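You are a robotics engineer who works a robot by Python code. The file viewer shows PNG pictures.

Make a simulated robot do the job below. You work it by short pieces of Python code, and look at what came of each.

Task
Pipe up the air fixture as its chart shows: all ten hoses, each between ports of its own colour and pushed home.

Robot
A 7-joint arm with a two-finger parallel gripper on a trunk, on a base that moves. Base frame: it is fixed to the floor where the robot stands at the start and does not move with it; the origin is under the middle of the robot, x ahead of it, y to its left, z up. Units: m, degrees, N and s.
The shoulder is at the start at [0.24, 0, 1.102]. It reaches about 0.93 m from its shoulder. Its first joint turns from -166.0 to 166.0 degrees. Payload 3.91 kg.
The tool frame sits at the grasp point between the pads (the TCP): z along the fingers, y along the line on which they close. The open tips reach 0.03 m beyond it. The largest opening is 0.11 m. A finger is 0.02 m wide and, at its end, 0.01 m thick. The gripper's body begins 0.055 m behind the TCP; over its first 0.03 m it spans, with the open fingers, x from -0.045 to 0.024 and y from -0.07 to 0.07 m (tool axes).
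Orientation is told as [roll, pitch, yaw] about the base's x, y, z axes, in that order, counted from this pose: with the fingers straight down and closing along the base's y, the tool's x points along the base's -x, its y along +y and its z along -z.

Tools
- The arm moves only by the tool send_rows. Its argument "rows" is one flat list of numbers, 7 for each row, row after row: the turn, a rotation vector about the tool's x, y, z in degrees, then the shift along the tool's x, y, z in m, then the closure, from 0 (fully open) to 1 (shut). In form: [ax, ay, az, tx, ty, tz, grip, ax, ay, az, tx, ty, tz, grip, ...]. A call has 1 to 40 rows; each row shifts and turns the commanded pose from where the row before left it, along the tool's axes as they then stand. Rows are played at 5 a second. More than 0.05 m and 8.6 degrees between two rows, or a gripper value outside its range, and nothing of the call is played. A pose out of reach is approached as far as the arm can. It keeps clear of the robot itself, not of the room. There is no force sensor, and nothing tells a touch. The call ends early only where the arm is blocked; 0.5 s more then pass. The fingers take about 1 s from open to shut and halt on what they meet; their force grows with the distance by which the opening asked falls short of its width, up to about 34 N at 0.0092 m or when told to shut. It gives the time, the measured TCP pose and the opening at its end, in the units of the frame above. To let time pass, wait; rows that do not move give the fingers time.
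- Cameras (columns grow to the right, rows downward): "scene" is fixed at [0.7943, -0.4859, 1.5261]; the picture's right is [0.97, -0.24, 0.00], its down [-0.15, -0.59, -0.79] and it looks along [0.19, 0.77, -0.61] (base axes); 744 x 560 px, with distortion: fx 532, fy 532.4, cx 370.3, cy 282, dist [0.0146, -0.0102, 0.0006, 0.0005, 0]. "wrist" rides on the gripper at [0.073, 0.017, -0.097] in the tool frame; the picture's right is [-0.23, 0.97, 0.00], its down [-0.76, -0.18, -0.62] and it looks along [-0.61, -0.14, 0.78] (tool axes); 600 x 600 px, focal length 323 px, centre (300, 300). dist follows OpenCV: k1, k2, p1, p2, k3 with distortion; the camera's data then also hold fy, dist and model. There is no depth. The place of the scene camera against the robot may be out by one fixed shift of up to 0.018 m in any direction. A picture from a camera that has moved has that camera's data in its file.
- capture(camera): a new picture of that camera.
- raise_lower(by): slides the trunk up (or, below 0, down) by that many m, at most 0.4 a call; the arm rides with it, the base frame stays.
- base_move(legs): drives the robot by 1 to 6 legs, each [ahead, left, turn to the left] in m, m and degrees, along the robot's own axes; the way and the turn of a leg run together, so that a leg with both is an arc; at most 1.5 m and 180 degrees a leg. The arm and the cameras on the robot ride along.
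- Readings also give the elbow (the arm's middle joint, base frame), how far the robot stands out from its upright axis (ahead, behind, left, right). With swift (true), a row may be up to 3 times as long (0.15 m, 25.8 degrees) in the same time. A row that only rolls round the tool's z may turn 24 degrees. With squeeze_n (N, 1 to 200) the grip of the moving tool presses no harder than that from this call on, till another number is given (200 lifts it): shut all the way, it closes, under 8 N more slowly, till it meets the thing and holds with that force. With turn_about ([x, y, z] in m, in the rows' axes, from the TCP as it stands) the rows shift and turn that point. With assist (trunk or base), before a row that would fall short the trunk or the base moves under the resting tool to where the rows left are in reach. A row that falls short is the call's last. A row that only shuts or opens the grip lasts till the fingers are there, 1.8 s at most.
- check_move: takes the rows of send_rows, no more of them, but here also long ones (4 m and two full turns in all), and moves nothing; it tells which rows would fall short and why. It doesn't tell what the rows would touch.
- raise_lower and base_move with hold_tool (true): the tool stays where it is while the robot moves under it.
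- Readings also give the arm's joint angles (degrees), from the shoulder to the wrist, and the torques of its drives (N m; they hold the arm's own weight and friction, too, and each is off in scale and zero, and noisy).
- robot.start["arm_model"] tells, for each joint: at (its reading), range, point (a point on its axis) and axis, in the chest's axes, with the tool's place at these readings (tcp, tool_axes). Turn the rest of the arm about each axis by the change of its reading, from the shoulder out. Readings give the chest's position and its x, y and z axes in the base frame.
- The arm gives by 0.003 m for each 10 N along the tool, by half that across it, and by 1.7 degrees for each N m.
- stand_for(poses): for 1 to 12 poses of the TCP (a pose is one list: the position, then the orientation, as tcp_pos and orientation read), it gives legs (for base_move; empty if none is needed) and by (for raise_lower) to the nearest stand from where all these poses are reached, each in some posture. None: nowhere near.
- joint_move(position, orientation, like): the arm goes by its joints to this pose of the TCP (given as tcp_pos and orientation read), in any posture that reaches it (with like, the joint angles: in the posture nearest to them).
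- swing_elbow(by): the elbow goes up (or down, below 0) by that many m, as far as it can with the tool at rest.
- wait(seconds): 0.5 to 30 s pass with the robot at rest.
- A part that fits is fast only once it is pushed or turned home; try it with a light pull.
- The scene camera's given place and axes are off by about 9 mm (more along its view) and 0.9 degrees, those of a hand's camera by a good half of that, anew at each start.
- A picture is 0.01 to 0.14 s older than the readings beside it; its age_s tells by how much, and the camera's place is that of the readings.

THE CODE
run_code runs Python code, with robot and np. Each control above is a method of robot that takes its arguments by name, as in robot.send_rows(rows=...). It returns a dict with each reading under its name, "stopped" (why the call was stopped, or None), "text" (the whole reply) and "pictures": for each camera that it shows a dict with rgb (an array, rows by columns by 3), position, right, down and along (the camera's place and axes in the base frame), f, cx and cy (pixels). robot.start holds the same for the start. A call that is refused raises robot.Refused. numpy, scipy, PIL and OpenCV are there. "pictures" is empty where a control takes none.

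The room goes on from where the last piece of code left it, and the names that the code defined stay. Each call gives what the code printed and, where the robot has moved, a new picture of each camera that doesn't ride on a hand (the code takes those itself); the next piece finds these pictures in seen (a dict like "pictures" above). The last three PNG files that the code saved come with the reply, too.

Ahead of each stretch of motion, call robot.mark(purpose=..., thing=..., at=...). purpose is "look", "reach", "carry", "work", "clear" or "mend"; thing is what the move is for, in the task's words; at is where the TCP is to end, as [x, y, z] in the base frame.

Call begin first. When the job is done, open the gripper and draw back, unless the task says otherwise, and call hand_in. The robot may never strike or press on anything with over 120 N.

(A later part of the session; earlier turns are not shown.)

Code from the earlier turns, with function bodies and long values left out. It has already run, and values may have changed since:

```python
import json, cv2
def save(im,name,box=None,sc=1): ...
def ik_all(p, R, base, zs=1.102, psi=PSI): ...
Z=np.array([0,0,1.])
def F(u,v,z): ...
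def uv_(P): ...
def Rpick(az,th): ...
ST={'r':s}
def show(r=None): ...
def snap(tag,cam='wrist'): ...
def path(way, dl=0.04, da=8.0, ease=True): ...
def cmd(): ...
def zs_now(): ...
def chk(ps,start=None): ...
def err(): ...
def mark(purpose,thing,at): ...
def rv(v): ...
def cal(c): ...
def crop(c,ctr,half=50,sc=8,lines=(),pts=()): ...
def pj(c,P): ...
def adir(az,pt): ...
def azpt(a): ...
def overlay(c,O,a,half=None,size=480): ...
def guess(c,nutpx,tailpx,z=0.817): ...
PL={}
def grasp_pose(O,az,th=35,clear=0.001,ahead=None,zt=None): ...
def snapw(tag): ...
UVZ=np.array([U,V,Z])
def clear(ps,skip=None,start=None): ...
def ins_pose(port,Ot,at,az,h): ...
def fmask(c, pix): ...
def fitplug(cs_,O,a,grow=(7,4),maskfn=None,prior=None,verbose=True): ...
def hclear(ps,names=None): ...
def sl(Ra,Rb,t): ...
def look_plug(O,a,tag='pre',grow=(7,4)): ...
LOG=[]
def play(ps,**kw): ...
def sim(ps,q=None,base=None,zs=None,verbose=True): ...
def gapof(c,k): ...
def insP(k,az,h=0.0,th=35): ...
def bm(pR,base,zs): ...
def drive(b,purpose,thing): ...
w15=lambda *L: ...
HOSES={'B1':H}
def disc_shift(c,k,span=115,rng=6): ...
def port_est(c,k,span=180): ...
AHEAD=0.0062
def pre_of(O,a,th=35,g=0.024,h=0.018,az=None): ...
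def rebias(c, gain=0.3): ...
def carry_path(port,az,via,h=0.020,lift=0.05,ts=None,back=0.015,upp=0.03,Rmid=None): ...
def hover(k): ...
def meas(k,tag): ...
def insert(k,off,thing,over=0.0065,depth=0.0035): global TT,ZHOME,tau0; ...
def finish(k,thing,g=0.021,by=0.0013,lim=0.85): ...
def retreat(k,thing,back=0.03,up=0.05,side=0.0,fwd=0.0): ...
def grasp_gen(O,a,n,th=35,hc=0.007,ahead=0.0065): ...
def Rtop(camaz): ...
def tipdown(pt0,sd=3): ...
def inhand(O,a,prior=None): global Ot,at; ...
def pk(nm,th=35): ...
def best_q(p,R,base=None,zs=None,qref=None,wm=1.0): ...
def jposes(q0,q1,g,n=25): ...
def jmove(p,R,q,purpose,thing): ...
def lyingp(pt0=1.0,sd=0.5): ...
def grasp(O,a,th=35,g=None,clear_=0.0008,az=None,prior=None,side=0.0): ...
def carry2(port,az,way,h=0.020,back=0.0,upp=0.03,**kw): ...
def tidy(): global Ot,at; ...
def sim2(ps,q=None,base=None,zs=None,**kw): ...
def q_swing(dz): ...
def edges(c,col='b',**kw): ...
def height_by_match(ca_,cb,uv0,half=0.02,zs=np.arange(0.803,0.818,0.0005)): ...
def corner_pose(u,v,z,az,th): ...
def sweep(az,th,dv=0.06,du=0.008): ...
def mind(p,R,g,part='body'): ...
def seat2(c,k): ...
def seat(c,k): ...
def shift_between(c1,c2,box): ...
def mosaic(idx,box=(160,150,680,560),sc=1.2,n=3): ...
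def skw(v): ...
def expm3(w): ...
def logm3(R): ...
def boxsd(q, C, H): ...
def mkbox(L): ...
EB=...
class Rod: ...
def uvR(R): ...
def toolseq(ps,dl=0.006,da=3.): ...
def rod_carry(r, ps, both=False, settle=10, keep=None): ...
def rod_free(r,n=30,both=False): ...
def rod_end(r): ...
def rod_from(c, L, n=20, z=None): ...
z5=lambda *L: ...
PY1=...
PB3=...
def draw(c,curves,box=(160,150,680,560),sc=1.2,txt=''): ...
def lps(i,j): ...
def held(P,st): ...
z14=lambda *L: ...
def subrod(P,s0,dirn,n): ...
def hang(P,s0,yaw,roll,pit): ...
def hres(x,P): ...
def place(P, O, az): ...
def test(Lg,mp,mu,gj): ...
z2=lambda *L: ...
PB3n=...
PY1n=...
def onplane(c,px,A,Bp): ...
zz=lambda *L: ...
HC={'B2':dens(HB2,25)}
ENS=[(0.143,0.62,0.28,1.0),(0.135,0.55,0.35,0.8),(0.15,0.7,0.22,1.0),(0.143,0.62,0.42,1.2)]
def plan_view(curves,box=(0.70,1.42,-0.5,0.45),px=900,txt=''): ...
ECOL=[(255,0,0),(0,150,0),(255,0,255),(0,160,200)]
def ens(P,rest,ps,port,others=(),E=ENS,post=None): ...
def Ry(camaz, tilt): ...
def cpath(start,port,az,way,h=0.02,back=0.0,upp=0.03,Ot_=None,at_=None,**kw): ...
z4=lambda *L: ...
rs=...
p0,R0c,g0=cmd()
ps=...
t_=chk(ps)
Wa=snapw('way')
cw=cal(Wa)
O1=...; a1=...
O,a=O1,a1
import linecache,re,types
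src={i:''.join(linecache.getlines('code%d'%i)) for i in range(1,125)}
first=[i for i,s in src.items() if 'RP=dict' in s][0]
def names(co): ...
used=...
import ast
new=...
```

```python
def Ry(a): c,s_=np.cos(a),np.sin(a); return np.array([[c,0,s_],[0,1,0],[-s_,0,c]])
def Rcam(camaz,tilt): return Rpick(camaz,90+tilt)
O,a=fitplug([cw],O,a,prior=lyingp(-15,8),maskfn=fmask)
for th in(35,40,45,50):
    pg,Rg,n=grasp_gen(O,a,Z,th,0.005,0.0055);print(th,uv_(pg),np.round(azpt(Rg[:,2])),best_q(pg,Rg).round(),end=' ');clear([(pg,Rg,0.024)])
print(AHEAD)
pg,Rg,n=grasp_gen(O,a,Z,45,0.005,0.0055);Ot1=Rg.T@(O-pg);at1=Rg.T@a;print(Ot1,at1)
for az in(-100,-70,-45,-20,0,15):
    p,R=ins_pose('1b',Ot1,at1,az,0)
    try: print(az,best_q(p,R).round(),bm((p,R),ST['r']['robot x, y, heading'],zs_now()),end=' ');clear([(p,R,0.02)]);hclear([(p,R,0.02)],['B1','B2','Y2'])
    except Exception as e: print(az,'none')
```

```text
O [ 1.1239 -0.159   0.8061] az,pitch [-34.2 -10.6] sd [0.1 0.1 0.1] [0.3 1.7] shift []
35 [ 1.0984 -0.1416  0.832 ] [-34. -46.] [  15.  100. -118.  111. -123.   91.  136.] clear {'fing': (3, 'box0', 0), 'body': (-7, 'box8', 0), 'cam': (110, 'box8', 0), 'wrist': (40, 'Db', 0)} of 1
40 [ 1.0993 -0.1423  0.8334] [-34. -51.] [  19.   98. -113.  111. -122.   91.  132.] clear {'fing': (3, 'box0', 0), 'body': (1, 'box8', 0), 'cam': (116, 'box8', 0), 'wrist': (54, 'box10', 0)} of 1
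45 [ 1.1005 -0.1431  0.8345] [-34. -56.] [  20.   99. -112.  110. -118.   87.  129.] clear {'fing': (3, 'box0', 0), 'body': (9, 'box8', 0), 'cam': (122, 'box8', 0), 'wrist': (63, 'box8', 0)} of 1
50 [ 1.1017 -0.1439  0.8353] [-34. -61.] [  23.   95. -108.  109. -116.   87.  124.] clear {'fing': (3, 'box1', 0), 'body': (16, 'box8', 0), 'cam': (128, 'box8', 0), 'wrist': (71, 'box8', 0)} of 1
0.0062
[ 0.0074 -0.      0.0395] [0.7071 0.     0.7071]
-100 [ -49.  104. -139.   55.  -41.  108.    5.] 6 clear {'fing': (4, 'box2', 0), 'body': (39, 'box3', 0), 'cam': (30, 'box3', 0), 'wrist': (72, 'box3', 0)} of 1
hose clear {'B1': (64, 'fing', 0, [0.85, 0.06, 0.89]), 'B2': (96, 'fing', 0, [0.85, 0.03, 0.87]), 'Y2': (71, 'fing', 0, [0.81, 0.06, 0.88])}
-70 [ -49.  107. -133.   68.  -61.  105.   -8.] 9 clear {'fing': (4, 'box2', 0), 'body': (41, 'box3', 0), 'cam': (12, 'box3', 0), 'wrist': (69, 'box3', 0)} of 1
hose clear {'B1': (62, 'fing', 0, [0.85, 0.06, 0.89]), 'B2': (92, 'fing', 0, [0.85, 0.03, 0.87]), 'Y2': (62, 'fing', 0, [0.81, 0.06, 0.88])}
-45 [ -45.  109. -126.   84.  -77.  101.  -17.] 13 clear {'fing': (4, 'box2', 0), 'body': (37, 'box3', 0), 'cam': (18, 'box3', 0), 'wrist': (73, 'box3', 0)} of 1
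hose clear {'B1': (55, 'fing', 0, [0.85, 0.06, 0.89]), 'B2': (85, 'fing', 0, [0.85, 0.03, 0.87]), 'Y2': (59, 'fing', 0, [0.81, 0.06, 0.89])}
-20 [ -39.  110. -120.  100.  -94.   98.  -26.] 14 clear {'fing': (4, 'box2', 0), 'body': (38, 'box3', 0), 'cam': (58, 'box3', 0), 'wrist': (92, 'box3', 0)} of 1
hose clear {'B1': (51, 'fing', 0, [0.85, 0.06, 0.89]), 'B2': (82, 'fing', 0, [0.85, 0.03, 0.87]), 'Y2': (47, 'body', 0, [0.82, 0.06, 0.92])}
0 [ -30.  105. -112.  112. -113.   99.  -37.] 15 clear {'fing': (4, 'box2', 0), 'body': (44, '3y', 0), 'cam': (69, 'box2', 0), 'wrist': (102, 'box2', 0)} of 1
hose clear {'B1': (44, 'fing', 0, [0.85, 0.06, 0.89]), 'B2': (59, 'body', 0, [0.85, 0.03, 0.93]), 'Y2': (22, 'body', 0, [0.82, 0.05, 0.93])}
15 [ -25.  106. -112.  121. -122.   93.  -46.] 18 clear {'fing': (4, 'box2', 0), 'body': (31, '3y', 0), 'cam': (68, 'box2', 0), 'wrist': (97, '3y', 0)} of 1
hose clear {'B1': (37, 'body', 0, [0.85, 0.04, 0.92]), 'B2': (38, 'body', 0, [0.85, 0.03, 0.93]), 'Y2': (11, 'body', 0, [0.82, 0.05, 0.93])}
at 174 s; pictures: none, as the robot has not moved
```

```python
def rod_snap(r,O,a,n=25):
    # draw the model's free end to the measured pose
    r=r.copy();P0=r.nodes()[-1];R0_=r.R[-1].copy();t=R0_[:,2];a_=uv_(a);ax=np.cross(t,a_);w=ax/(np.linalg.norm(ax)+1e-9)*np.arccos(np.clip(t@a_,-1,1))
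    for s in np.r_[np.linspace(0,1,n),[1]*8]: r.step(r.x0,r.R[0],None,(P0+s*(uv_(O)-P0),rv(w*s)@R0_))
    return r
def side_view(curves,box=(0.70,1.3,0.79,1.15),px=900,ax=0):
    u0,u1,z0,z1=box;T=lambda P:np.int32(np.c_[(P[:,ax]-u0)*px if ax==0 else (u1-P[:,1])*px,(z1-P[:,2])*px]*16);I=np.full((int((z1-z0)*px),int((u1-u0)*px),3),225,np.uint8)
    for b in EB: cv2.fillPoly(I,[T(np.array([[b[0],b[2],.7],[b[1],b[3],.7],[b[1],b[3],b[5]],[b[0],b[2],b[5]]]))],(150,)*3,cv2.LINE_AA,4)
    for P,col in curves: cv2.polylines(I,[T(P)],False,col,2,cv2.LINE_AA,4)
    return I
def views(curves,box=(0.70,1.3,-0.25,0.4),txt=''):
    A=plan_view(curves,box,txt=txt);Bv=side_view(curves,(box[2],box[3],.79,1.15),ax=1);Cv=side_view(curves,(box[0],box[0]+box[3]-box[2],.79,1.15));w=min(A.shape[1],Bv.shape[1],Cv.shape[1]);return np.vstack([A[:,:w],Bv[:,:w],Cv[:,:w]])
rs=ens(PB3n,PB3,lps(69,69) if False else [LOG[-7]['st']]+LOG[-7]['ps'],'Cb',HC.values(),E=ENS[:1]) if len(LOG[-7]['ps'])==24 else rs
print([len(l['ps']) for l in LOG[-9:]])
rB3=rod_snap(rs[0],O,a)
pg,Rg,n=grasp_gen(O,a,Z,48,0.005,0.0055);Ot1=Rg.T@(O-pg);at1=Rg.T@a;pre=(pg+0.02*Z,Rg,0.024)
ps0=path([cmd(),(pre[0]+F(0.004,0,0.04),sl(cmd()[1],Rg,.75),.024),pre]);q1,_,_=sim(ps0);clear(ps0)
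T=[]
for az,way in [(-20,[((1.10,-0.145,0.89),Rcam(-28,-27)),((1.04,-0.08,1.02),Rcam(30,-5)),((0.92,0.02,1.08),Rcam(100,15)),((0.84,0.12,1.03),Rcam(150,38))]),
               (-20,[((1.10,-0.145,0.89),Rcam(-28,-27)),((1.06,-0.06,1.05),Rcam(30,-5)),((0.98,0.08,1.13),Rcam(90,15)),((0.87,0.16,1.05),Rcam(140,35))])]:
    ps=cpath((pg,Rg),'1b',az,way,Ot_=Ot1,at_=at1);sim(ps,q1);clear(ps);hclear(ps,['B1','B2','Y2']);r=rB3.copy();K=[];rod_carry(r,[(pg,Rg,0)]+ps+[(ps[-1][0]-0.02*Z,ps[-1][1],0)],both=True,keep=K);rod_free(r,15,both=True);print('force',r.Fend.round(2))
    T.append(views([(h,(0,0,0)) for h in HC.values()]+[(k,(255,160,160)) for k in K[::15]]+[(r.nodes(),(255,0,0))]))
save(np.hstack(T),'a.png')
```

```text
[5, 19, 5, 24, 6, 5, 2, 1, 9]
n 5 q [  20.  106. -114.  110. -109.   80.  128.] margin 15 (j2 row 1) maxstep 7 arm clear 116 ('fore', 'Db', 4) elbow [ 0.95 -0.4   1.19]
clear {'fing': (15, 'box1', 4), 'body': (33, 'box8', 4), 'cam': (143, 'box8', 4), 'wrist': (86, 'Db', 4)} of 5
n 30 q [ -36.  104. -112.  100. -101.  109.  -28.] margin 1 (j6 row 25) maxstep 10 arm clear 119 ('fore', 'Db', 0) elbow [ 0.87 -0.08  1.18]
clear {'fing': (17, 'box1', 0), 'body': (34, 'box8', 0), 'cam': (64, 'box3', 29), 'wrist': (88, 'Db', 0)} of 30
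hose clear {'B1': (52, 'fing', 29, [0.85, 0.06, 0.89]), 'B2': (51, 'fing', 21, [0.93, 0.07, 1.0]), 'Y2': (53, 'fing', 29, [0.81, 0.06, 0.9])}
force [ 0.33 -0.18  3.79]
n 30 q [ -37.  107. -115.  100.  -99.  106.  -27.] margin 0 (j6 row 18) maxstep 11 arm clear 119 ('fore', 'Db', 0) elbow [ 0.87 -0.08  1.19]
clear {'fing': (17, 'box1', 0), 'body': (34, 'box8', 0), 'cam': (64, 'box3', 29), 'wrist': (88, 'Db', 0)} of 30
hose clear {'B1': (52, 'fing', 29, [0.85, 0.06, 0.89]), 'B2': (42, 'fing', 19, [0.97, 0.09, 1.05]), 'Y2': (53, 'fing', 29, [0.81, 0.06, 0.9])}
force [ 0.33 -0.18  3.79]
at 174 s; pictures: a.png
```

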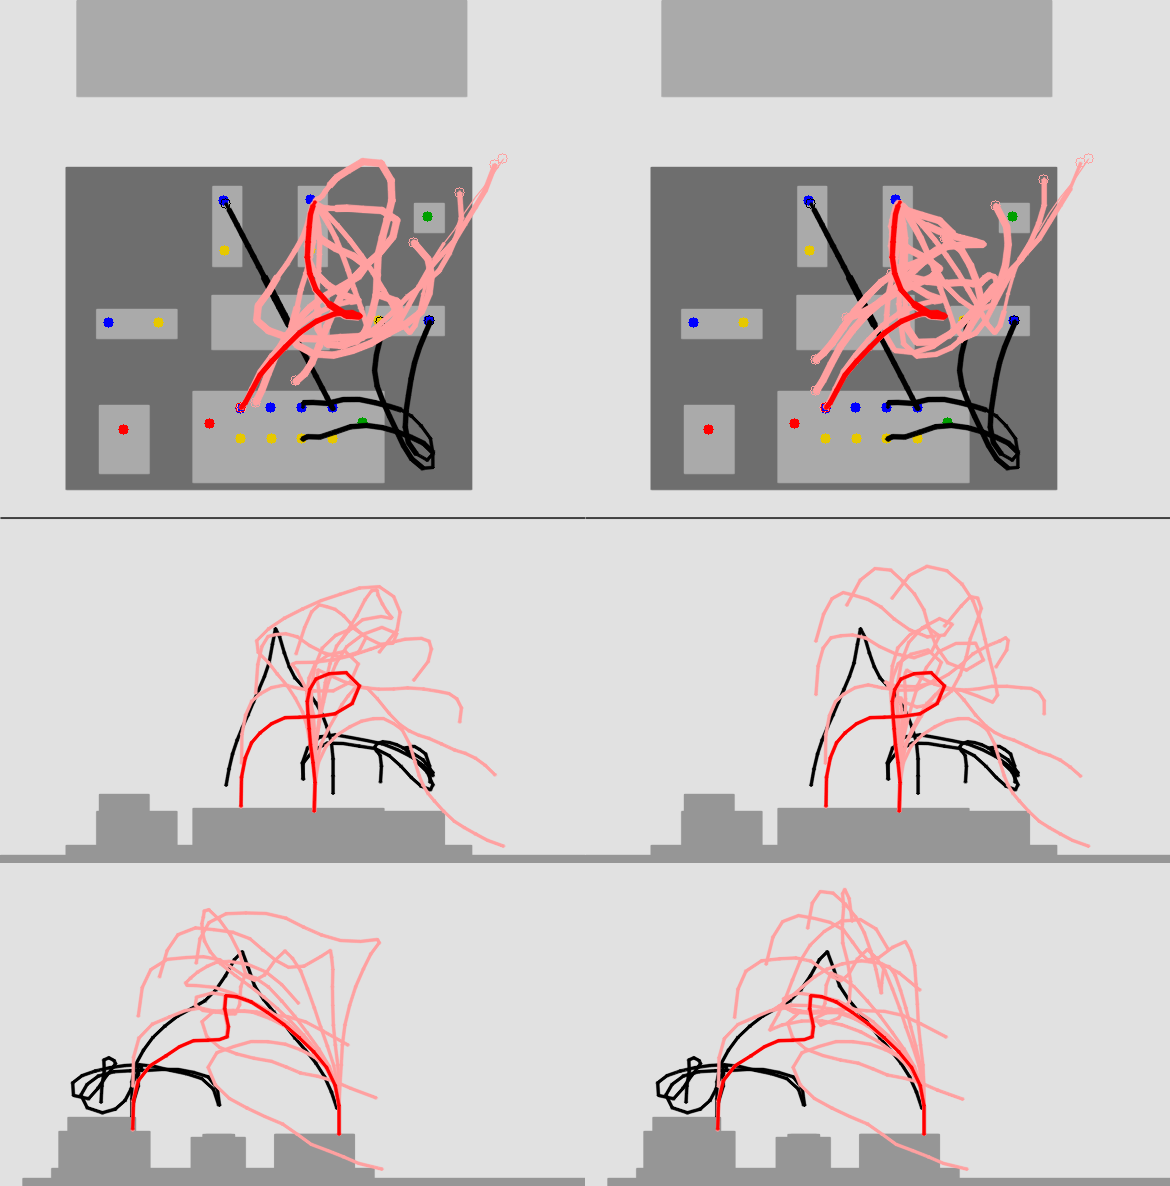

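```python
assert chk(ps0).startswith('every');mark('reach','free end of the blue hose',pre[0]);play(ps0);show()
c=snapw('pre');print(rebias(c));O,a=fitplug([cal(c)],O,a,prior=lyingp(-12,6),maskfn=fmask)
O2,a2=fitplug([cal(c),cw],O,a,prior=lyingp(-12,8),maskfn=fmask)
save(np.hstack([cv2.resize(c['rgb'],(720,720),interpolation=cv2.INTER_CUBIC),overlay(cal(c),O,a,half=60,size=720)]),'a.png')
```

```text
t 175.0 uvz [ 1.1006 -0.144   0.8538] ori [0.1, 31.4, 161.8] gap 0.0234 q [18.6, 106.0, -114.1, 109.7, -108.9, 80.7, 128.9] elbow [ 0.9517 -0.402   1.1925] base [0.4435, -0.1988, 16.4] chest z 1.106 stopped None
[-0.4972 -0.9518 -0.7339]
O [ 1.1244 -0.159   0.8061] az,pitch [-34.3  -8. ] sd [0.1 0.1 0.1] [0.2 0.9] shift []
O [ 1.1244 -0.1591  0.8061] az,pitch [-34.3  -8.6] sd [0.1 0.4 0.1] [0.2 0.7] shift [ 0.1 -0.3 -0.4  0. ]
at 175 s; pictures: scene, a.png
```

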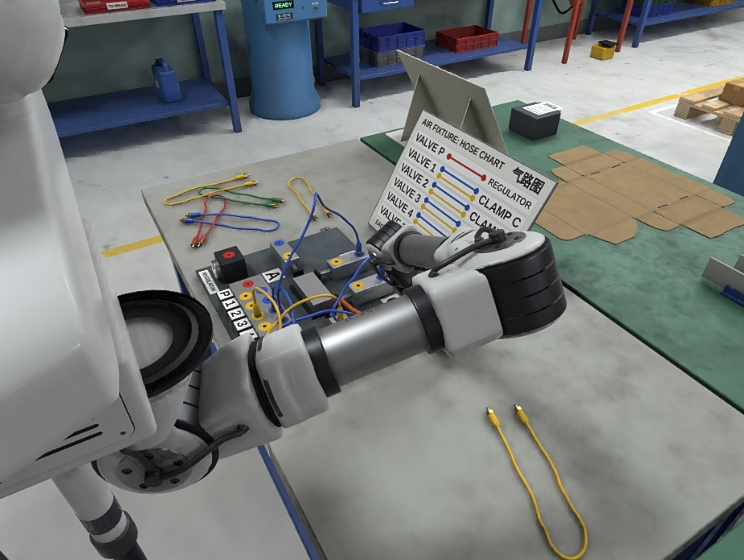

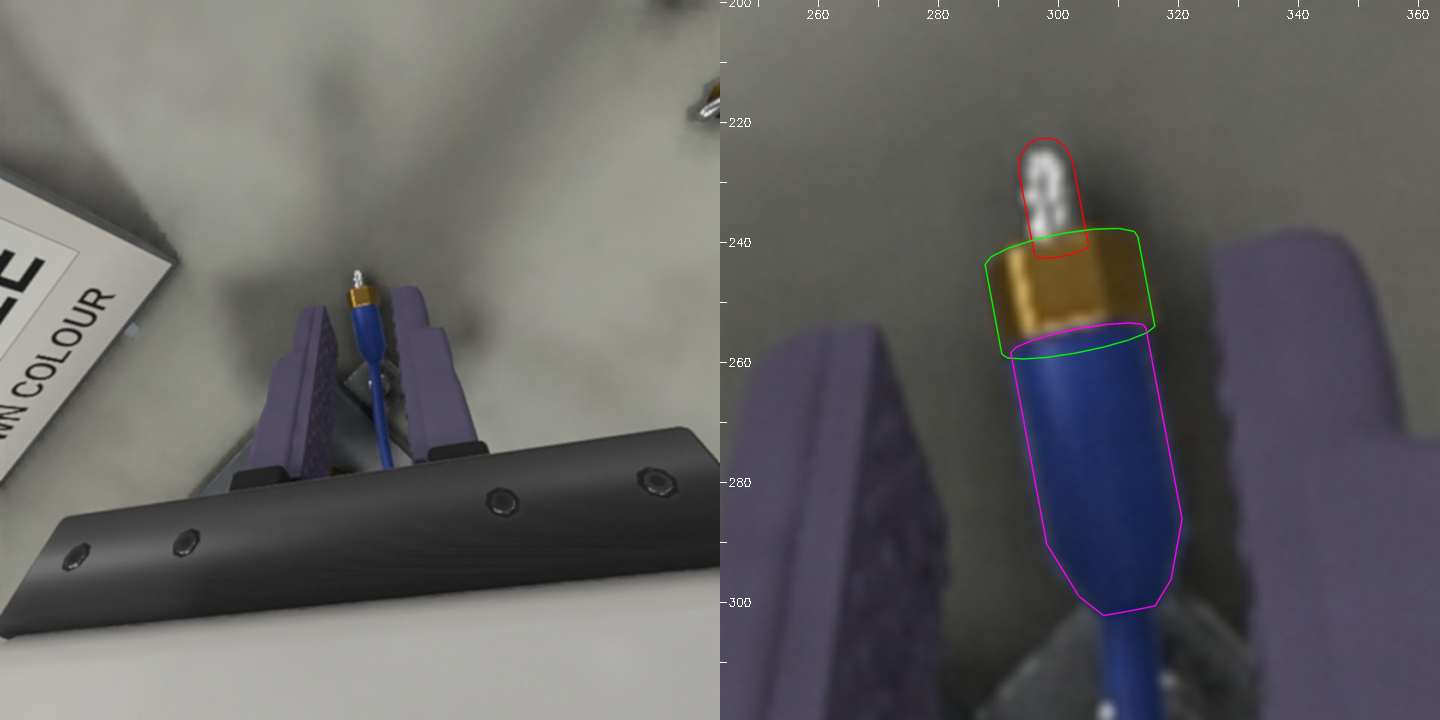

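```python
def graspg(O,a,n,th,hc,ahead,prior,thing,dl=0.008):
    pg,Rg,_=grasp_gen(O,a,n,th,hc,ahead);g=cmd()[2];clear([(pg,Rg,g)]);mark('reach',thing,pg)
    play(path([cmd(),(pg,Rg,g)],dl=dl)+[(pg,Rg,0.0)]);show();print(err());c=inhand(O,a,prior);tidy();return c
O,a=O2,a2;c=graspg(O,a,Z,48.5,0.0062,0.0055,lyingp(-8.5,1.5),'free end of the blue hose')
way=[((1.10,-0.145,0.89),Rcam(-28,-27)),((1.04,-0.08,1.01),Rcam(30,-8)),((0.92,0.02,1.07),Rcam(100,8)),((0.84,0.12,1.02),Rcam(150,30))]
ps=carry2('1b',-18,way);sim(ps);clear(ps);hclear(ps,['B1','B2','Y2']);print(chk(ps))
```

```text
clear {'fing': (2, 'box0', 0), 'body': (9, 'box8', 0), 'cam': (122, 'box8', 0), 'wrist': (63, 'box8', 0)} of 1
t 176.8 uvz [ 1.102  -0.1426  0.8316] ori [0.0, 32.9, 162.1] gap 0.0125 q [17.2, 104.1, -116.5, 109.3, -112.3, 80.6, 131.0] elbow [ 0.96   -0.3925  1.178 ] base [0.4435, -0.1988, 16.4] chest z 1.106 stopped None
(array([ 1.1137,  0.4127, -1.3243]), array([ 0.0346,  0.0413, -0.0534]))
O [ 1.1245 -0.1595  0.8061] az,pitch [-35.5  -7.5] sd [0.1 0.1 0.1] [0.2 0.7] shift []
in hand [ 9.6  0.4 37.7] [0.762  0.0218 0.6472] theta 49.7
n 31 q [ -37.  106. -114.  101. -101.  108.  -28.] margin 5 (j6 row 28) maxstep 10 arm clear 114 ('fore', 'Db', 0) elbow [ 0.87 -0.08  1.19]
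clear {'fing': (15, 'box1', 0), 'body': (30, 'box8', 0), 'cam': (64, 'box2', 30), 'wrist': (84, 'Db', 0)} of 31
hose clear {'B1': (52, 'fing', 30, [0.85, 0.06, 0.89]), 'B2': (43, 'fing', 22, [0.92, 0.07, 0.99]), 'Y2': (52, 'fing', 30, [0.81, 0.06, 0.9])}
every row is in reach
at 177 s; pictures: scene, b.png
```

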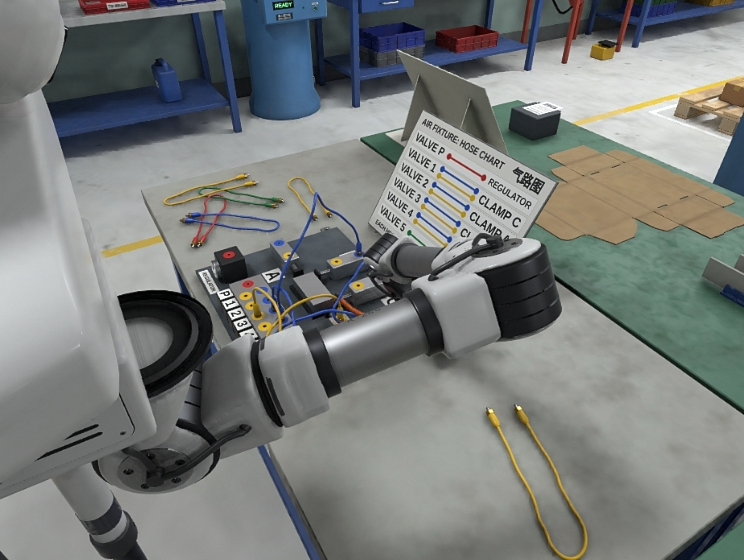

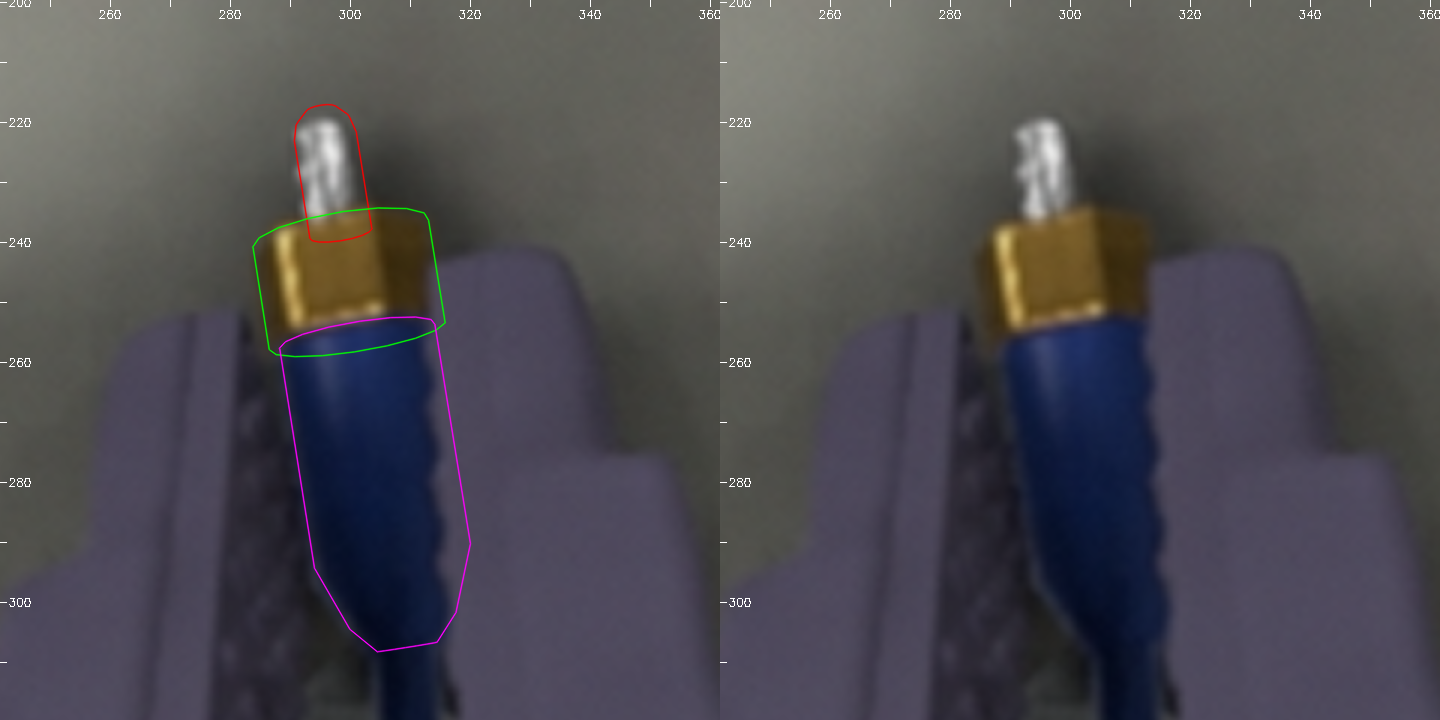

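```python
mark('carry','blue hose to valve 1',ps[-1][0]);play(ps);show();print(err());c,o=hover('1b')
```

```text
t 183.5 uvz [0.8244 0.1408 0.9028] ori [-0.3, -49.4, -1.4] gap 0.0125 q [-38.4, 106.7, -115.2, 100.1, -99.9, 106.8, -28.5] elbow [ 0.8671 -0.0763  1.193 ] base [0.4435, -0.1988, 16.4] chest z 1.1022 stopped None
(array([-0.8045,  0.6636, -1.0909]), array([-0.0398,  0.254 , -0.0646]))
port 1b shift px [-1.1 -0. ] contrast 38 est-map [-0.2 -0.4 -0.1]
tip-port [-0.8  0.8  9.2] tilt [-0.2  0. ]
at 184 s; pictures: scene, a.png
```

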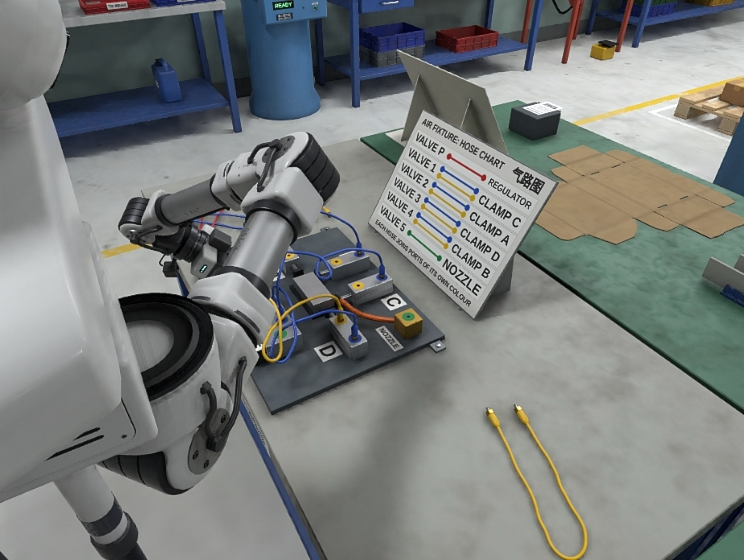

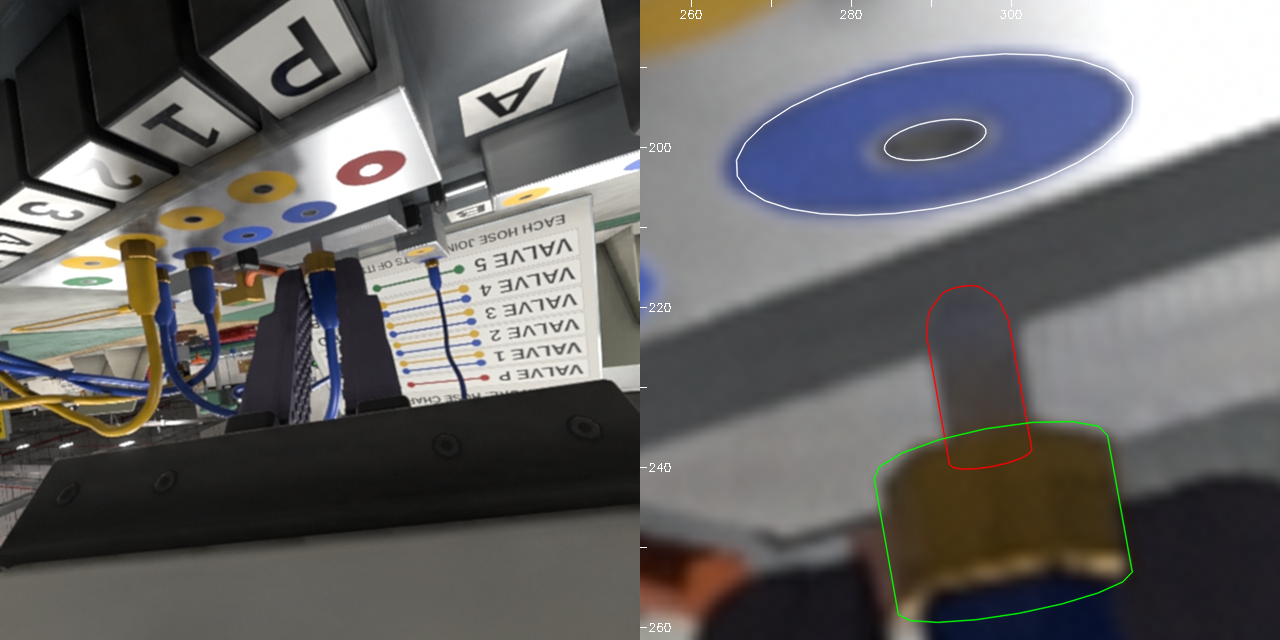

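```python
ok=insert('1b',o+0.0004*Z,'blue hose into valve 1',over=0.0075);print(ok,ST.get('press'))
```

```text
enter err [-1.8  0.9  1. ] force [-0.1  1.3  1.4] seat 7.7 edges [-0.7, -0.1] GAP 8.1 fingers 0.0125
press err [-1.   1.4  6.5] force [-2.1  0.3 17.1] seat -0.3 edges [-0.9, -0.8] GAP 0.55 fingers 0.0125
True (np.float64(-0.3), 0.55, np.float64(17.1))
at 186 s; pictures: scene, a.png
```

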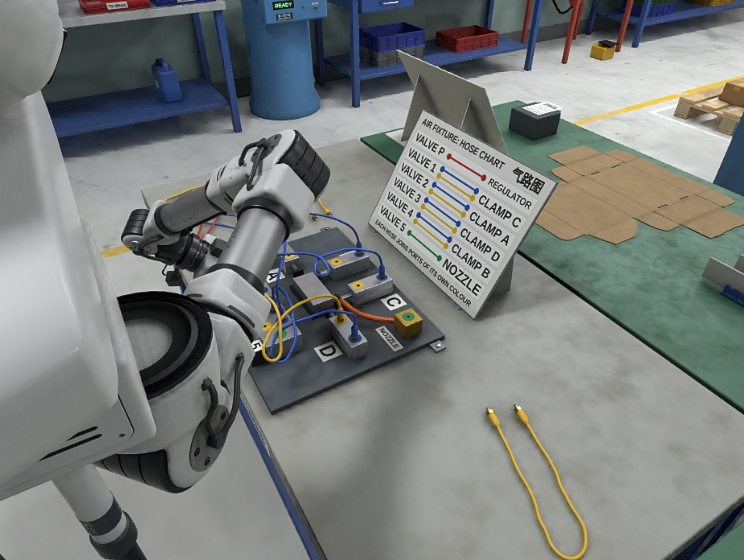

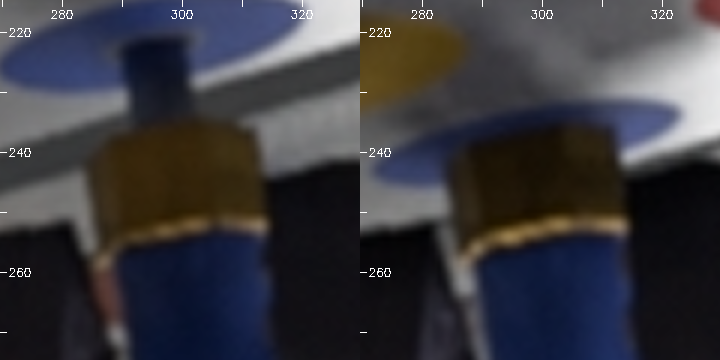

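```python
print(finish('1b','blue hose in valve 1',g=0.021,by=0.002));show()
T=[]
for nm,P,rest in(('Y1a',PY1n,PY1),('Y1b',PY1n[::-1].copy(),PY1[::-1].copy())):
    O,a=PL[nm];az0=azpt(a)[0];st=grasp_pose(O,az0,35,0.0008,ahead=AHEAD);qg=best_q(*st,qref=[33,68,-73,50,-62,87,-89]);u0,v0,_=uv_(st[0]);print(nm,qg.round())
    for az in(100,135):
        way=[((u0,v0,0.87),Rcam(az0-7,-48)),((u0+0.02,-0.24,0.93),Rcam(10,-10)),((1.07,-0.07,0.95),Rcam(az-165,22))]
        ps=cpath(st,'Cy',az,way);print(' ',az);sim(ps,qg);clear(ps);rs=ens(P,rest,[(st[0],st[1],0)]+ps,'Cy',[HC['B1'],HC['Y2']]);T.append(plan_view([(r.nodes(),c_) for r,c_ in zip(rs,ECOL)],box=(0.72,1.3,-0.35,0.17),txt=nm+' %d'%az))
save(np.hstack(T),'b.png')
```

```text
pull err [-0.4  1.5 -2.4] force [-0.4  1.8 -1.9] seat -0.3 edges [-0.9, -0.8] GAP 0.55 fingers 0.0125
open err [-1.3  0.4 -0.2] force [ 0.2  0.5 -0.4] seat 1.1 edges [0.5, 0.6] GAP 0.55 fingers 0.0214
True
t 187.6 uvz [0.8247 0.1396 0.885 ] ori [-0.3, -49.6, -1.3] gap 0.0214 q [-40.3, 107.3, -119.4, 99.5, -99.0, 103.3, -27.2] elbow [ 0.8561 -0.0704  1.1958] base [0.4436, -0.1988, 16.4] chest z 1.1037 stopped None
Y1a [  82.   71. -101.  108.  -64.   53.  -64.]
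  100
n 26 q [  20.  109. -111.  105.  -53.   35.  144.] margin 6 (j2 row 13) maxstep 15 arm clear 118 ('elbow', 'box0', 0) elbow [ 0.95 -0.4   1.21]
clear {'fing': (18, 'box0', 0), 'body': (44, 'box0', 0), 'cam': (72, 'box8', 25), 'wrist': (81, 'box0', 0)} of 26
    (array([ 1.014, -0.156,  0.805]), -47, -31) top 0.99
    (array([ 1.037, -0.18 ,  0.805]), -50, -18) top 0.95
    (array([ 1.008, -0.129,  0.807]), -60, -43) top 1.02
    (array([ 1.035, -0.182,  0.805]), -54, -24) top 0.97
  135
n 22 q [  13.   99. -105.   85.  -45.   65.  103.] margin 9 (j2 row 11) maxstep 15 arm clear 118 ('elbow', 'box0', 0) elbow [ 0.97 -0.36  1.15]
clear {'fing': (17, 'box0', 0), 'body': (44, 'box0', 0), 'cam': (78, 'box8', 21), 'wrist': (81, 'box0', 0)} of 22
    (array([ 1.036, -0.168,  0.805]), -56, -31) top 0.99
    (array([ 1.066, -0.212,  0.805]), -56, -18) top 0.94
    (array([ 1.013, -0.129,  0.807]), -56, -42) top 1.01
    (array([ 1.066, -0.211,  0.805]), -61, -26) top 0.99
Y1b [ 75.  71. -97.  97. -59.  57. -70.]
  100
n 26 q [  18.  114. -115.  105.  -45.   31.  138.] margin 4 (j2 row 14) maxstep 14 arm clear 120 ('elbow', 'box0', 0) elbow [ 0.94 -0.39  1.23]
clear {'fing': (18, 'box0', 0), 'body': (44, 'box0', 0), 'cam': (72, 'box8', 25), 'wrist': (81, 'box0', 0)} of 26
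    (array([ 1.035, -0.13 ,  0.807]), -43, -40) top 0.98
    (array([ 1.063, -0.141,  0.805]), -33, -23) top 0.93
    (array([ 1.01 , -0.128,  0.811]), -73, -20) top 0.92
    (array([ 1.032, -0.13 ,  0.807]), -45, -40) top 0.99
  135
n 22 q [  12.  102. -109.   85.  -39.   62.  100.] margin 6 (j2 row 10) maxstep 15 arm clear 120 ('elbow', 'box0', 0) elbow [ 0.96 -0.35  1.17]
clear {'fing': (18, 'box0', 0), 'body': (44, 'box0', 0), 'cam': (78, 'box8', 21), 'wrist': (81, 'box0', 0)} of 22
    (array([ 1.042, -0.13 ,  0.807]), -42, -42) top 1.0
    (array([ 1.058, -0.138,  0.805]), -35, -27) top 0.95
    (array([ 1.022, -0.129,  0.808]), -107, -57) top 1.03
    (array([ 1.034, -0.131,  0.807]), -46, -42) top 1.0
at 188 s; pictures: scene, a.png, b.png
```

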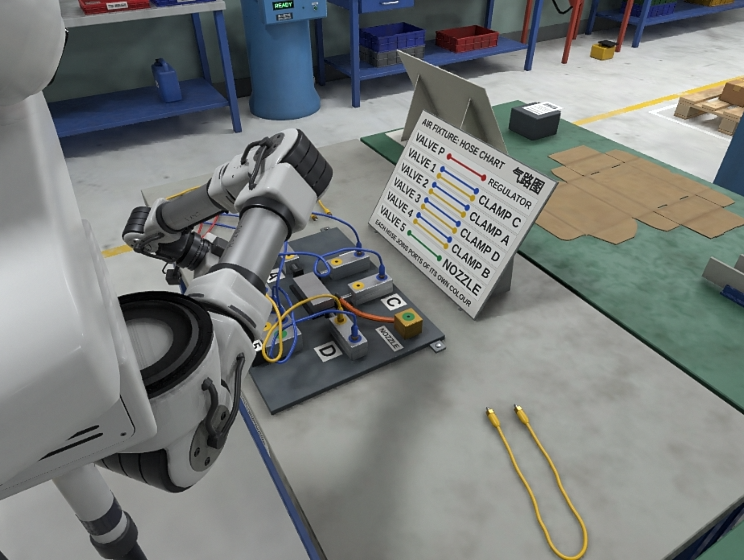

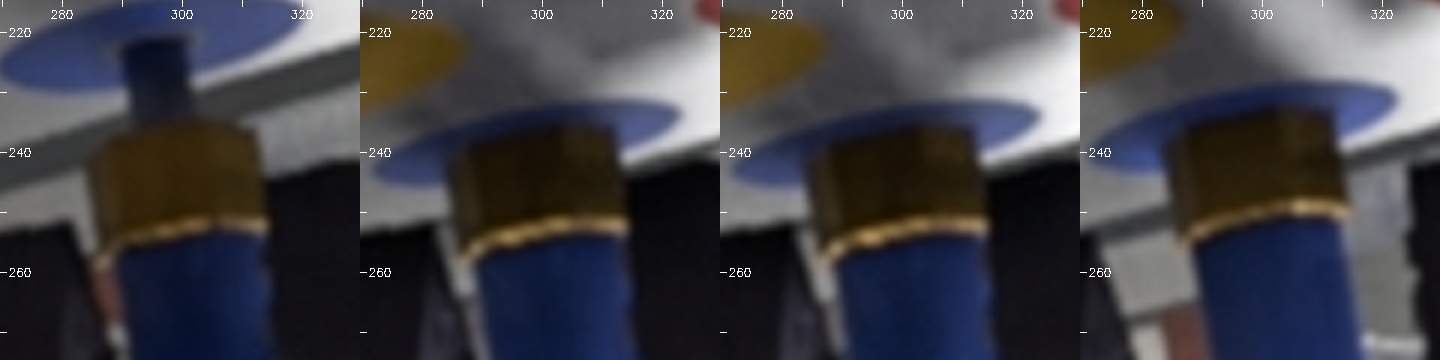

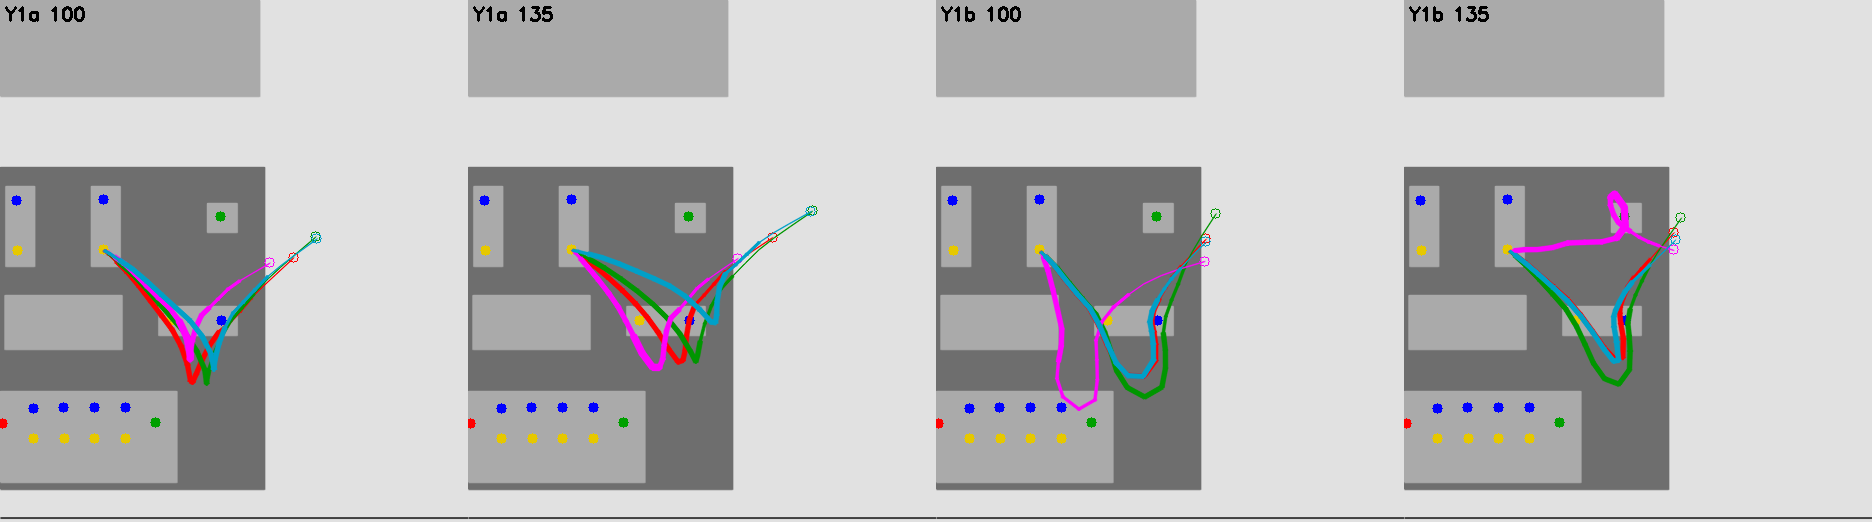

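```python
p0,R0c,g0=cmd();Ra=Rcam(162,44)
w3=(F(0.765,0.135,0.975),Rcam(165,30),0.022)
psA=path([cmd(),(p0-0.018*R0c[:,2]+0.003*Z,sl(R0c,Ra,.45),g0),(p0-0.04*R0c[:,2]+0.018*Z,Ra,g0),w3],dl=0.03);q1,_,_=sim(psA);clear(psA,skip='1b');hclear(psA,['B1','Y2']);assert chk(psA).startswith('every')
pre=pre_of(*PL['Y1a'])
mid=[(F(0.78,0.0,1.04),Rcam(150,10),.024),(F(0.92,-0.2,1.0),Rcam(110,-20),.024),(pre[0]+F(-0.012,-.008,.04),Rcam(77,-52),.024),pre]
psB=path([w3]+mid);q_,m_,cl_=sim(psB,q1);clear(psB);hclear(psB,['B1','Y2','B2']);print(chk(psA+psB))
```

```text
n 5 q [ -30.  114. -101.  108.  -85.   99.  -31.] margin 10 (j2 row 4) maxstep 6 arm clear 153 ('fore', 'box3', 0) elbow [ 0.88 -0.12  1.24]
clear {'fing': (14, 'box2', 0), 'body': (45, 'box3', 0), 'cam': (68, 'box2', 0), 'wrist': (102, 'box3', 0)} of 5
hose clear {'B1': (51, 'fing', 0, [0.85, 0.06, 0.89]), 'Y2': (48, 'fing', 0, [0.81, 0.06, 0.9])}
n 19 q [ 83.  54. -87. 109. -79.  70. -56.] margin 7 (j2 row 2) maxstep 10 arm clear 31 ('elbow', 'box0', 18) elbow [ 0.68 -0.6   0.9 ]
clear {'fing': (17, 'box0', 18), 'body': (39, 'box0', 18), 'cam': (152, 'box0', 18), 'wrist': (75, 'box0', 18)} of 19
hose clear {'B1': (84, 'fing', 6, [0.84, -0.05, 0.92]), 'B2': (88, 'fing', 2, [0.87, 0.04, 0.95]), 'Y2': (65, 'fing', 0, [0.82, 0.05, 0.93])}
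every row is in reach
at 188 s; pictures: scene
```

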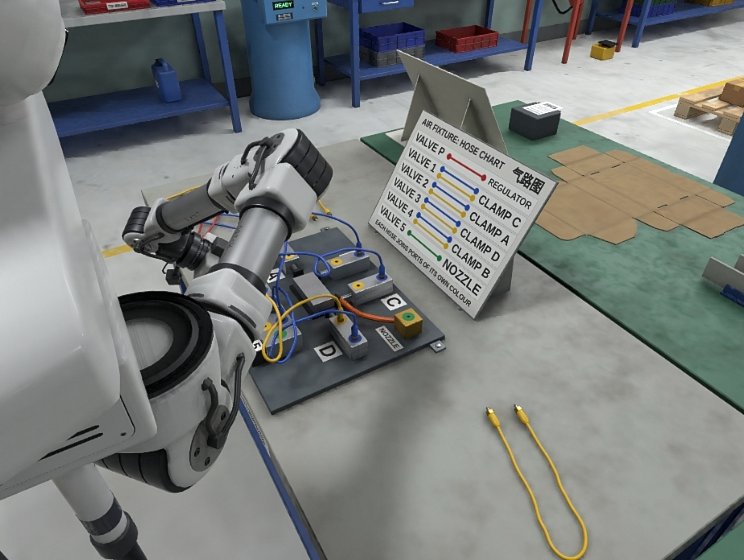

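```python
for th in(35,42):
  pre=pre_of(*PL['Y1a'],th=th)
  for nm,mid in dict(a=[(F(0.78,0.0,1.04),Rcam(150,10),.024),(F(0.92,-0.2,1.0),Rcam(110,-20),.024)],
   b=[(F(0.78,0.0,1.04),Rcam(150,0),.024),(F(0.92,-0.2,1.0),Rcam(130,-40),.024)],
   c=[(F(0.80,0.0,1.05),Rcam(130,0),.024),(F(0.98,-0.2,1.03),Rcam(80,-20),.024)],
   d=[(F(0.80,0.0,1.05),Rcam(160,10),.024),(F(1.0,-0.2,1.03),Rcam(120,0),.024)],
   e=[(F(0.80,0.0,1.05),Rcam(140,-15),.024),(F(1.0,-0.15,1.03),Rcam(90,-50),.024)]).items():
    psB=path([w3]+mid+[(pre[0]+F(-0.005,-.005,.04),Rcam(77,th-87),.024),pre]);print(th,nm,end=' ');sim(psB,q1)
pre=pre_of(*PL['Y1a'])
Q,EL=ik_all(pre[0],pre[1],ST['r']['robot x, y, heading'],zs_now());m=(Q[:,2]<0)&(Q[:,5]>0)&(Q[:,1]>0)&(EL[:,2]>0.9);print(np.c_[Q[m],EL[m,2]*100][::2].round())
for zs in(1.16,1.2):
    w3b=(w3[0]+(zs-1.104)*Z,w3[1],w3[2]);psB=path([w3b,(F(0.78,0.0,1.06),Rcam(150,10),.024),(F(0.92,-0.2,1.0),Rcam(110,-20),.024),(pre[0]+F(-0.012,-.008,.04),Rcam(77,-52),.024),pre]);sim(psB,q1,zs=zs)
```

```text
35 a n 19 q [ 83.  54. -87. 109. -79.  70. -56.] margin 7 (j2 row 2) maxstep 10 arm clear 31 ('elbow', 'box0', 18) elbow [ 0.68 -0.6   0.89]
35 b n 20 q [ 83.  52. -86. 109. -80.  72. -56.] margin 9 (j2 row 1) maxstep 9 arm clear 23 ('elbow', 'box0', 19) elbow [ 0.68 -0.6   0.89]
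35 c n 21 q [ 83.  55. -88. 109. -78.  69. -56.] margin 9 (j2 row 1) maxstep 9 arm clear 36 ('elbow', 'box0', 20) elbow [ 0.68 -0.61  0.9 ]
35 d n 22 q [ 83.  56. -88. 109. -78.  69. -56.] margin 8 (j2 row 1) maxstep 9 arm clear 37 ('elbow', 'box0', 21) elbow [ 0.68 -0.61  0.9 ]
35 e n 23 q [ 83.  54. -87. 109. -79.  70. -56.] margin 9 (j2 row 0) maxstep 7 arm clear 31 ('elbow', 'box0', 22) elbow [ 0.68 -0.6   0.89]
42 a n 19 q [ 81.  59. -88. 111. -83.  71. -51.] margin 7 (j2 row 2) maxstep 10 arm clear 55 ('elbow', 'box0', 18) elbow [ 0.7  -0.61  0.92]
42 b n 20 q [ 80.  57. -86. 111. -84.  72. -50.] margin 9 (j2 row 1) maxstep 9 arm clear 46 ('elbow', 'box0', 19) elbow [ 0.7  -0.61  0.91]
42 c n 21 q [ 81.  60. -89. 111. -81.  69. -51.] margin 9 (j2 row 1) maxstep 8 arm clear 62 ('elbow', 'box0', 20) elbow [ 0.7  -0.62  0.93]
42 d n 22 q [ 81.  60. -89. 111. -81.  69. -51.] margin 8 (j2 row 2) maxstep 9 arm clear 62 ('elbow', 'box0', 21) elbow [ 0.7  -0.62  0.93]
42 e n 23 q [ 81.  59. -88. 111. -82.  70. -51.] margin 9 (j2 row 0) maxstep 7 arm clear 55 ('elbow', 'box0', 22) elbow [ 0.7  -0.61  0.92]
[[  52.  120. -147.  109.   40.   39. -141.  126.]
 [  59.  115. -137.  109.   25.   35. -130.  123.]
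 [  66.  109. -129.  109.    8.   33. -116.  120.]
 [  70.  102. -122.  109.  -11.   33. -101.  116.]
 [  74.   95. -116.  109.  -28.   36.  -87.  112.]
 [  78.   88. -110.  109.  -42.   40.  -76.  108.]
 [  80.   80. -105.  109.  -54.   46.  -68.  103.]
 [  82.   72.  -99.  109.  -63.   53.  -63.   99.]
 [  83.   64.  -94.  109.  -71.   61.  -59.   94.]
 [  83.   56.  -88.  109.  -78.   69.  -57.   90.]]
n 19 q [ 84.  56. -96. 105. -77.  63. -64.] margin 8 (j4 row 7) maxstep 10 arm clear 78 ('elbow', 'box0', 18) elbow [ 0.68 -0.61  0.96]
n 19 q [  83.   58. -101.  101.  -74.   58.  -69.] margin 7 (j4 row 7) maxstep 10 arm clear 108 ('elbow', 'box0', 18) elbow [ 0.68 -0.61  1.  ]
at 188 s; pictures: none, as the robot has not moved
```

```python
mark('clear','blue hose at valve 1',w3[0]);play(psA);show();Wa=snapw('off');save(Wa['rgb'],'c.png',None,1.5)
pre=pre_of(*PL['Y1a']);w4=(F(0.86,-0.12,1.04),Rcam(128,-8),.024)
psB=path([cmd(),(F(0.78,0.01,1.035),Rcam(150,10),.024),w4]);q2,_,_=sim(psB);clear(psB);hclear(psB,['B1','Y2','B2'])
qe=best_q(pre[0],pre[1],qref=[77,90,-112,109,-38,39,-79]);print(qe.round());J_=jposes(q2,qe,0.024);clear(J_);hclear(J_,['B1','Y2']);print(np.array([uv_(p[0]) for p in J_]).round(3)[1::2])
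```

```text
t 189.2 uvz [0.7641 0.1358 0.9754] ori [0.4, -30.0, 1.2] gap 0.0214 q [-31.3, 113.5, -100.8, 106.9, -85.6, 99.3, -31.0] elbow [ 0.8786 -0.1179  1.2426] base [0.4435, -0.1988, 16.4] chest z 1.1037 stopped None
n 9 q [ 36. 100. -68. 134. -64.  91. -27.] margin 8 (j2 row 2) maxstep 9 arm clear 255 ('upper', 'box0', 8) elbow [ 0.91 -0.5   1.18]
clear {'fing': (86, '3y', 0), 'body': (161, 'box3', 0), 'cam': (195, 'box3', 0), 'wrist': (231, 'box3', 0)} of 9
hose clear {'B1': (91, 'fing', 5, [0.83, -0.05, 0.92]), 'B2': (84, 'fing', 3, [0.87, 0.04, 0.95]), 'Y2': (64, 'fing', 1, [0.81, 0.05, 0.93])}
[  78.   88. -110.  109.  -42.   40.  -76.]
clear {'fing': (17, 'box0', 23), 'body': (39, 'box0', 23), 'cam': (152, 'box0', 23), 'wrist': (75, 'box0', 23)} of 24
hose clear {'B1': (69, 'fing', 8, [0.93, -0.07, 0.91]), 'Y2': (107, 'fing', 2, [0.86, -0.02, 0.93])}
[[ 0.873 -0.124  1.028]
 [ 0.888 -0.128  1.016]
 [ 0.905 -0.135  1.003]
 [ 0.923 -0.144  0.991]
 [ 0.943 -0.155  0.978]
 [ 0.963 -0.169  0.963]
 [ 0.984 -0.187  0.948]
 [ 1.005 -0.209  0.931]
 [ 1.024 -0.235  0.912]
 [ 1.041 -0.265  0.891]
 [ 1.055 -0.299  0.868]
 [ 1.065 -0.336  0.843]]
at 189 s; pictures: scene, c.png
```

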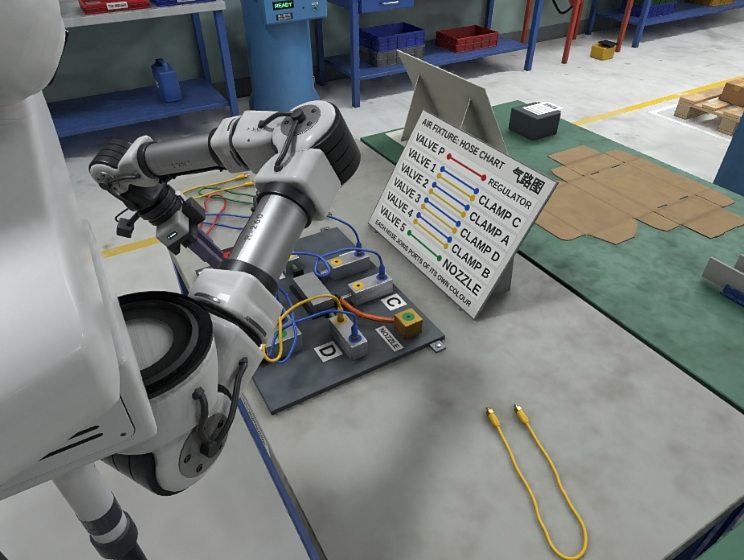

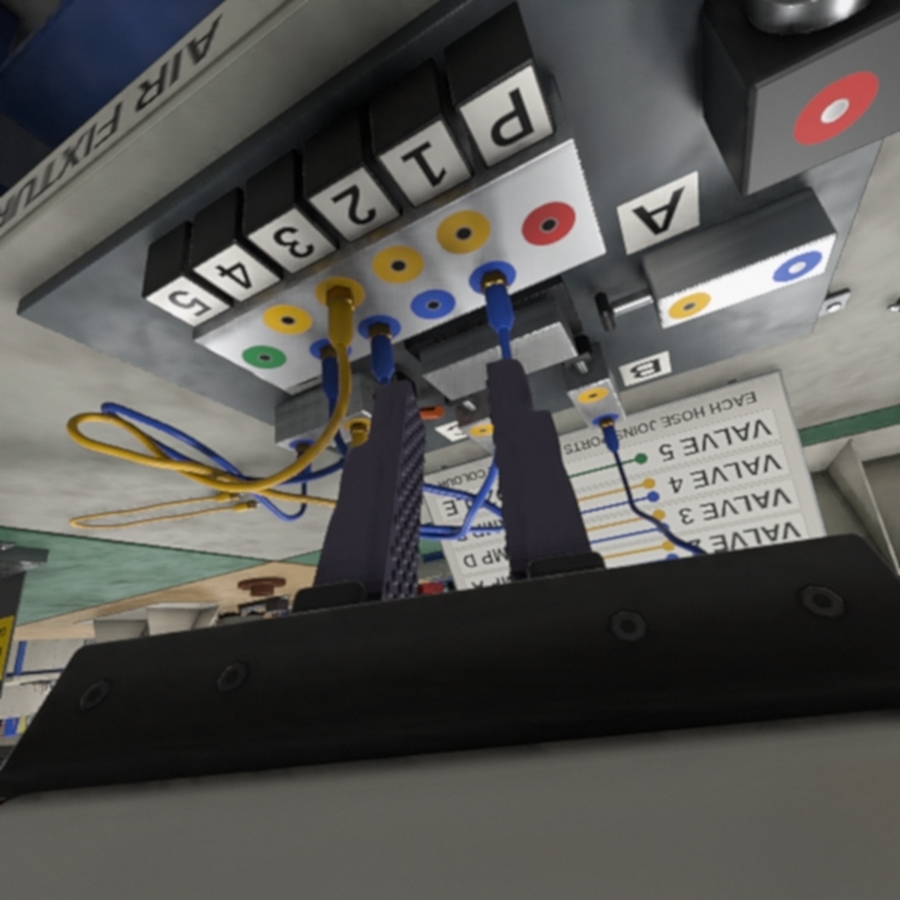

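```python
pre=pre_of(*PL['Y1a'],h=0.04);qe=best_q(pre[0],pre[1],qref=[77,90,-112,109,-38,39,-79]);assert chk(psB).startswith('every')
mark('reach','yellow hose for clamp C',pre[0]);play(psB);Wb=snapw('way');jmove(pre[0],pre[1],qe,'reach','yellow hose for clamp C')
O,a=PL['Y1a'];c,O,a=look_plug(O,a);print(rebias(c));O,a=fitplug([cal(c)],O,a,prior=lyingp(1),maskfn=fmask)
Sb=snap('pre','scene');save(Sb['rgb'],'b.png',(170,150,560,430),4);save(Wb['rgb'],'c.png',None,1.5)
```

```text
t 193.7 uvz [ 1.0645 -0.3358  0.865 ] ori [-0.4, 55.1, -89.0] gap 0.0235 q [78.2, 87.8, -107.5, 111.0, -44.3, 41.5, -72.3] elbow [ 0.7183 -0.6659  1.0848] base [0.4435, -0.1988, 16.4] chest z 1.1072 stopped None
(array([-0.8064,  0.3945, -0.0844]), array([0.0229, 0.1009, 0.2632]))
O [ 1.0729 -0.3025  0.8061] az,pitch [76.7 -9.1] sd [0.1 0.2 0.1] [0.3 1.8] shift []
[-0.1337  0.0396 -0.3046]
O [ 1.0731 -0.3015  0.8061] az,pitch [75.8  0.9] sd [0.1 0.1 0.1] [0.2 0.5] shift []
at 194 s; pictures: scene, a.png, b.png, c.png
```

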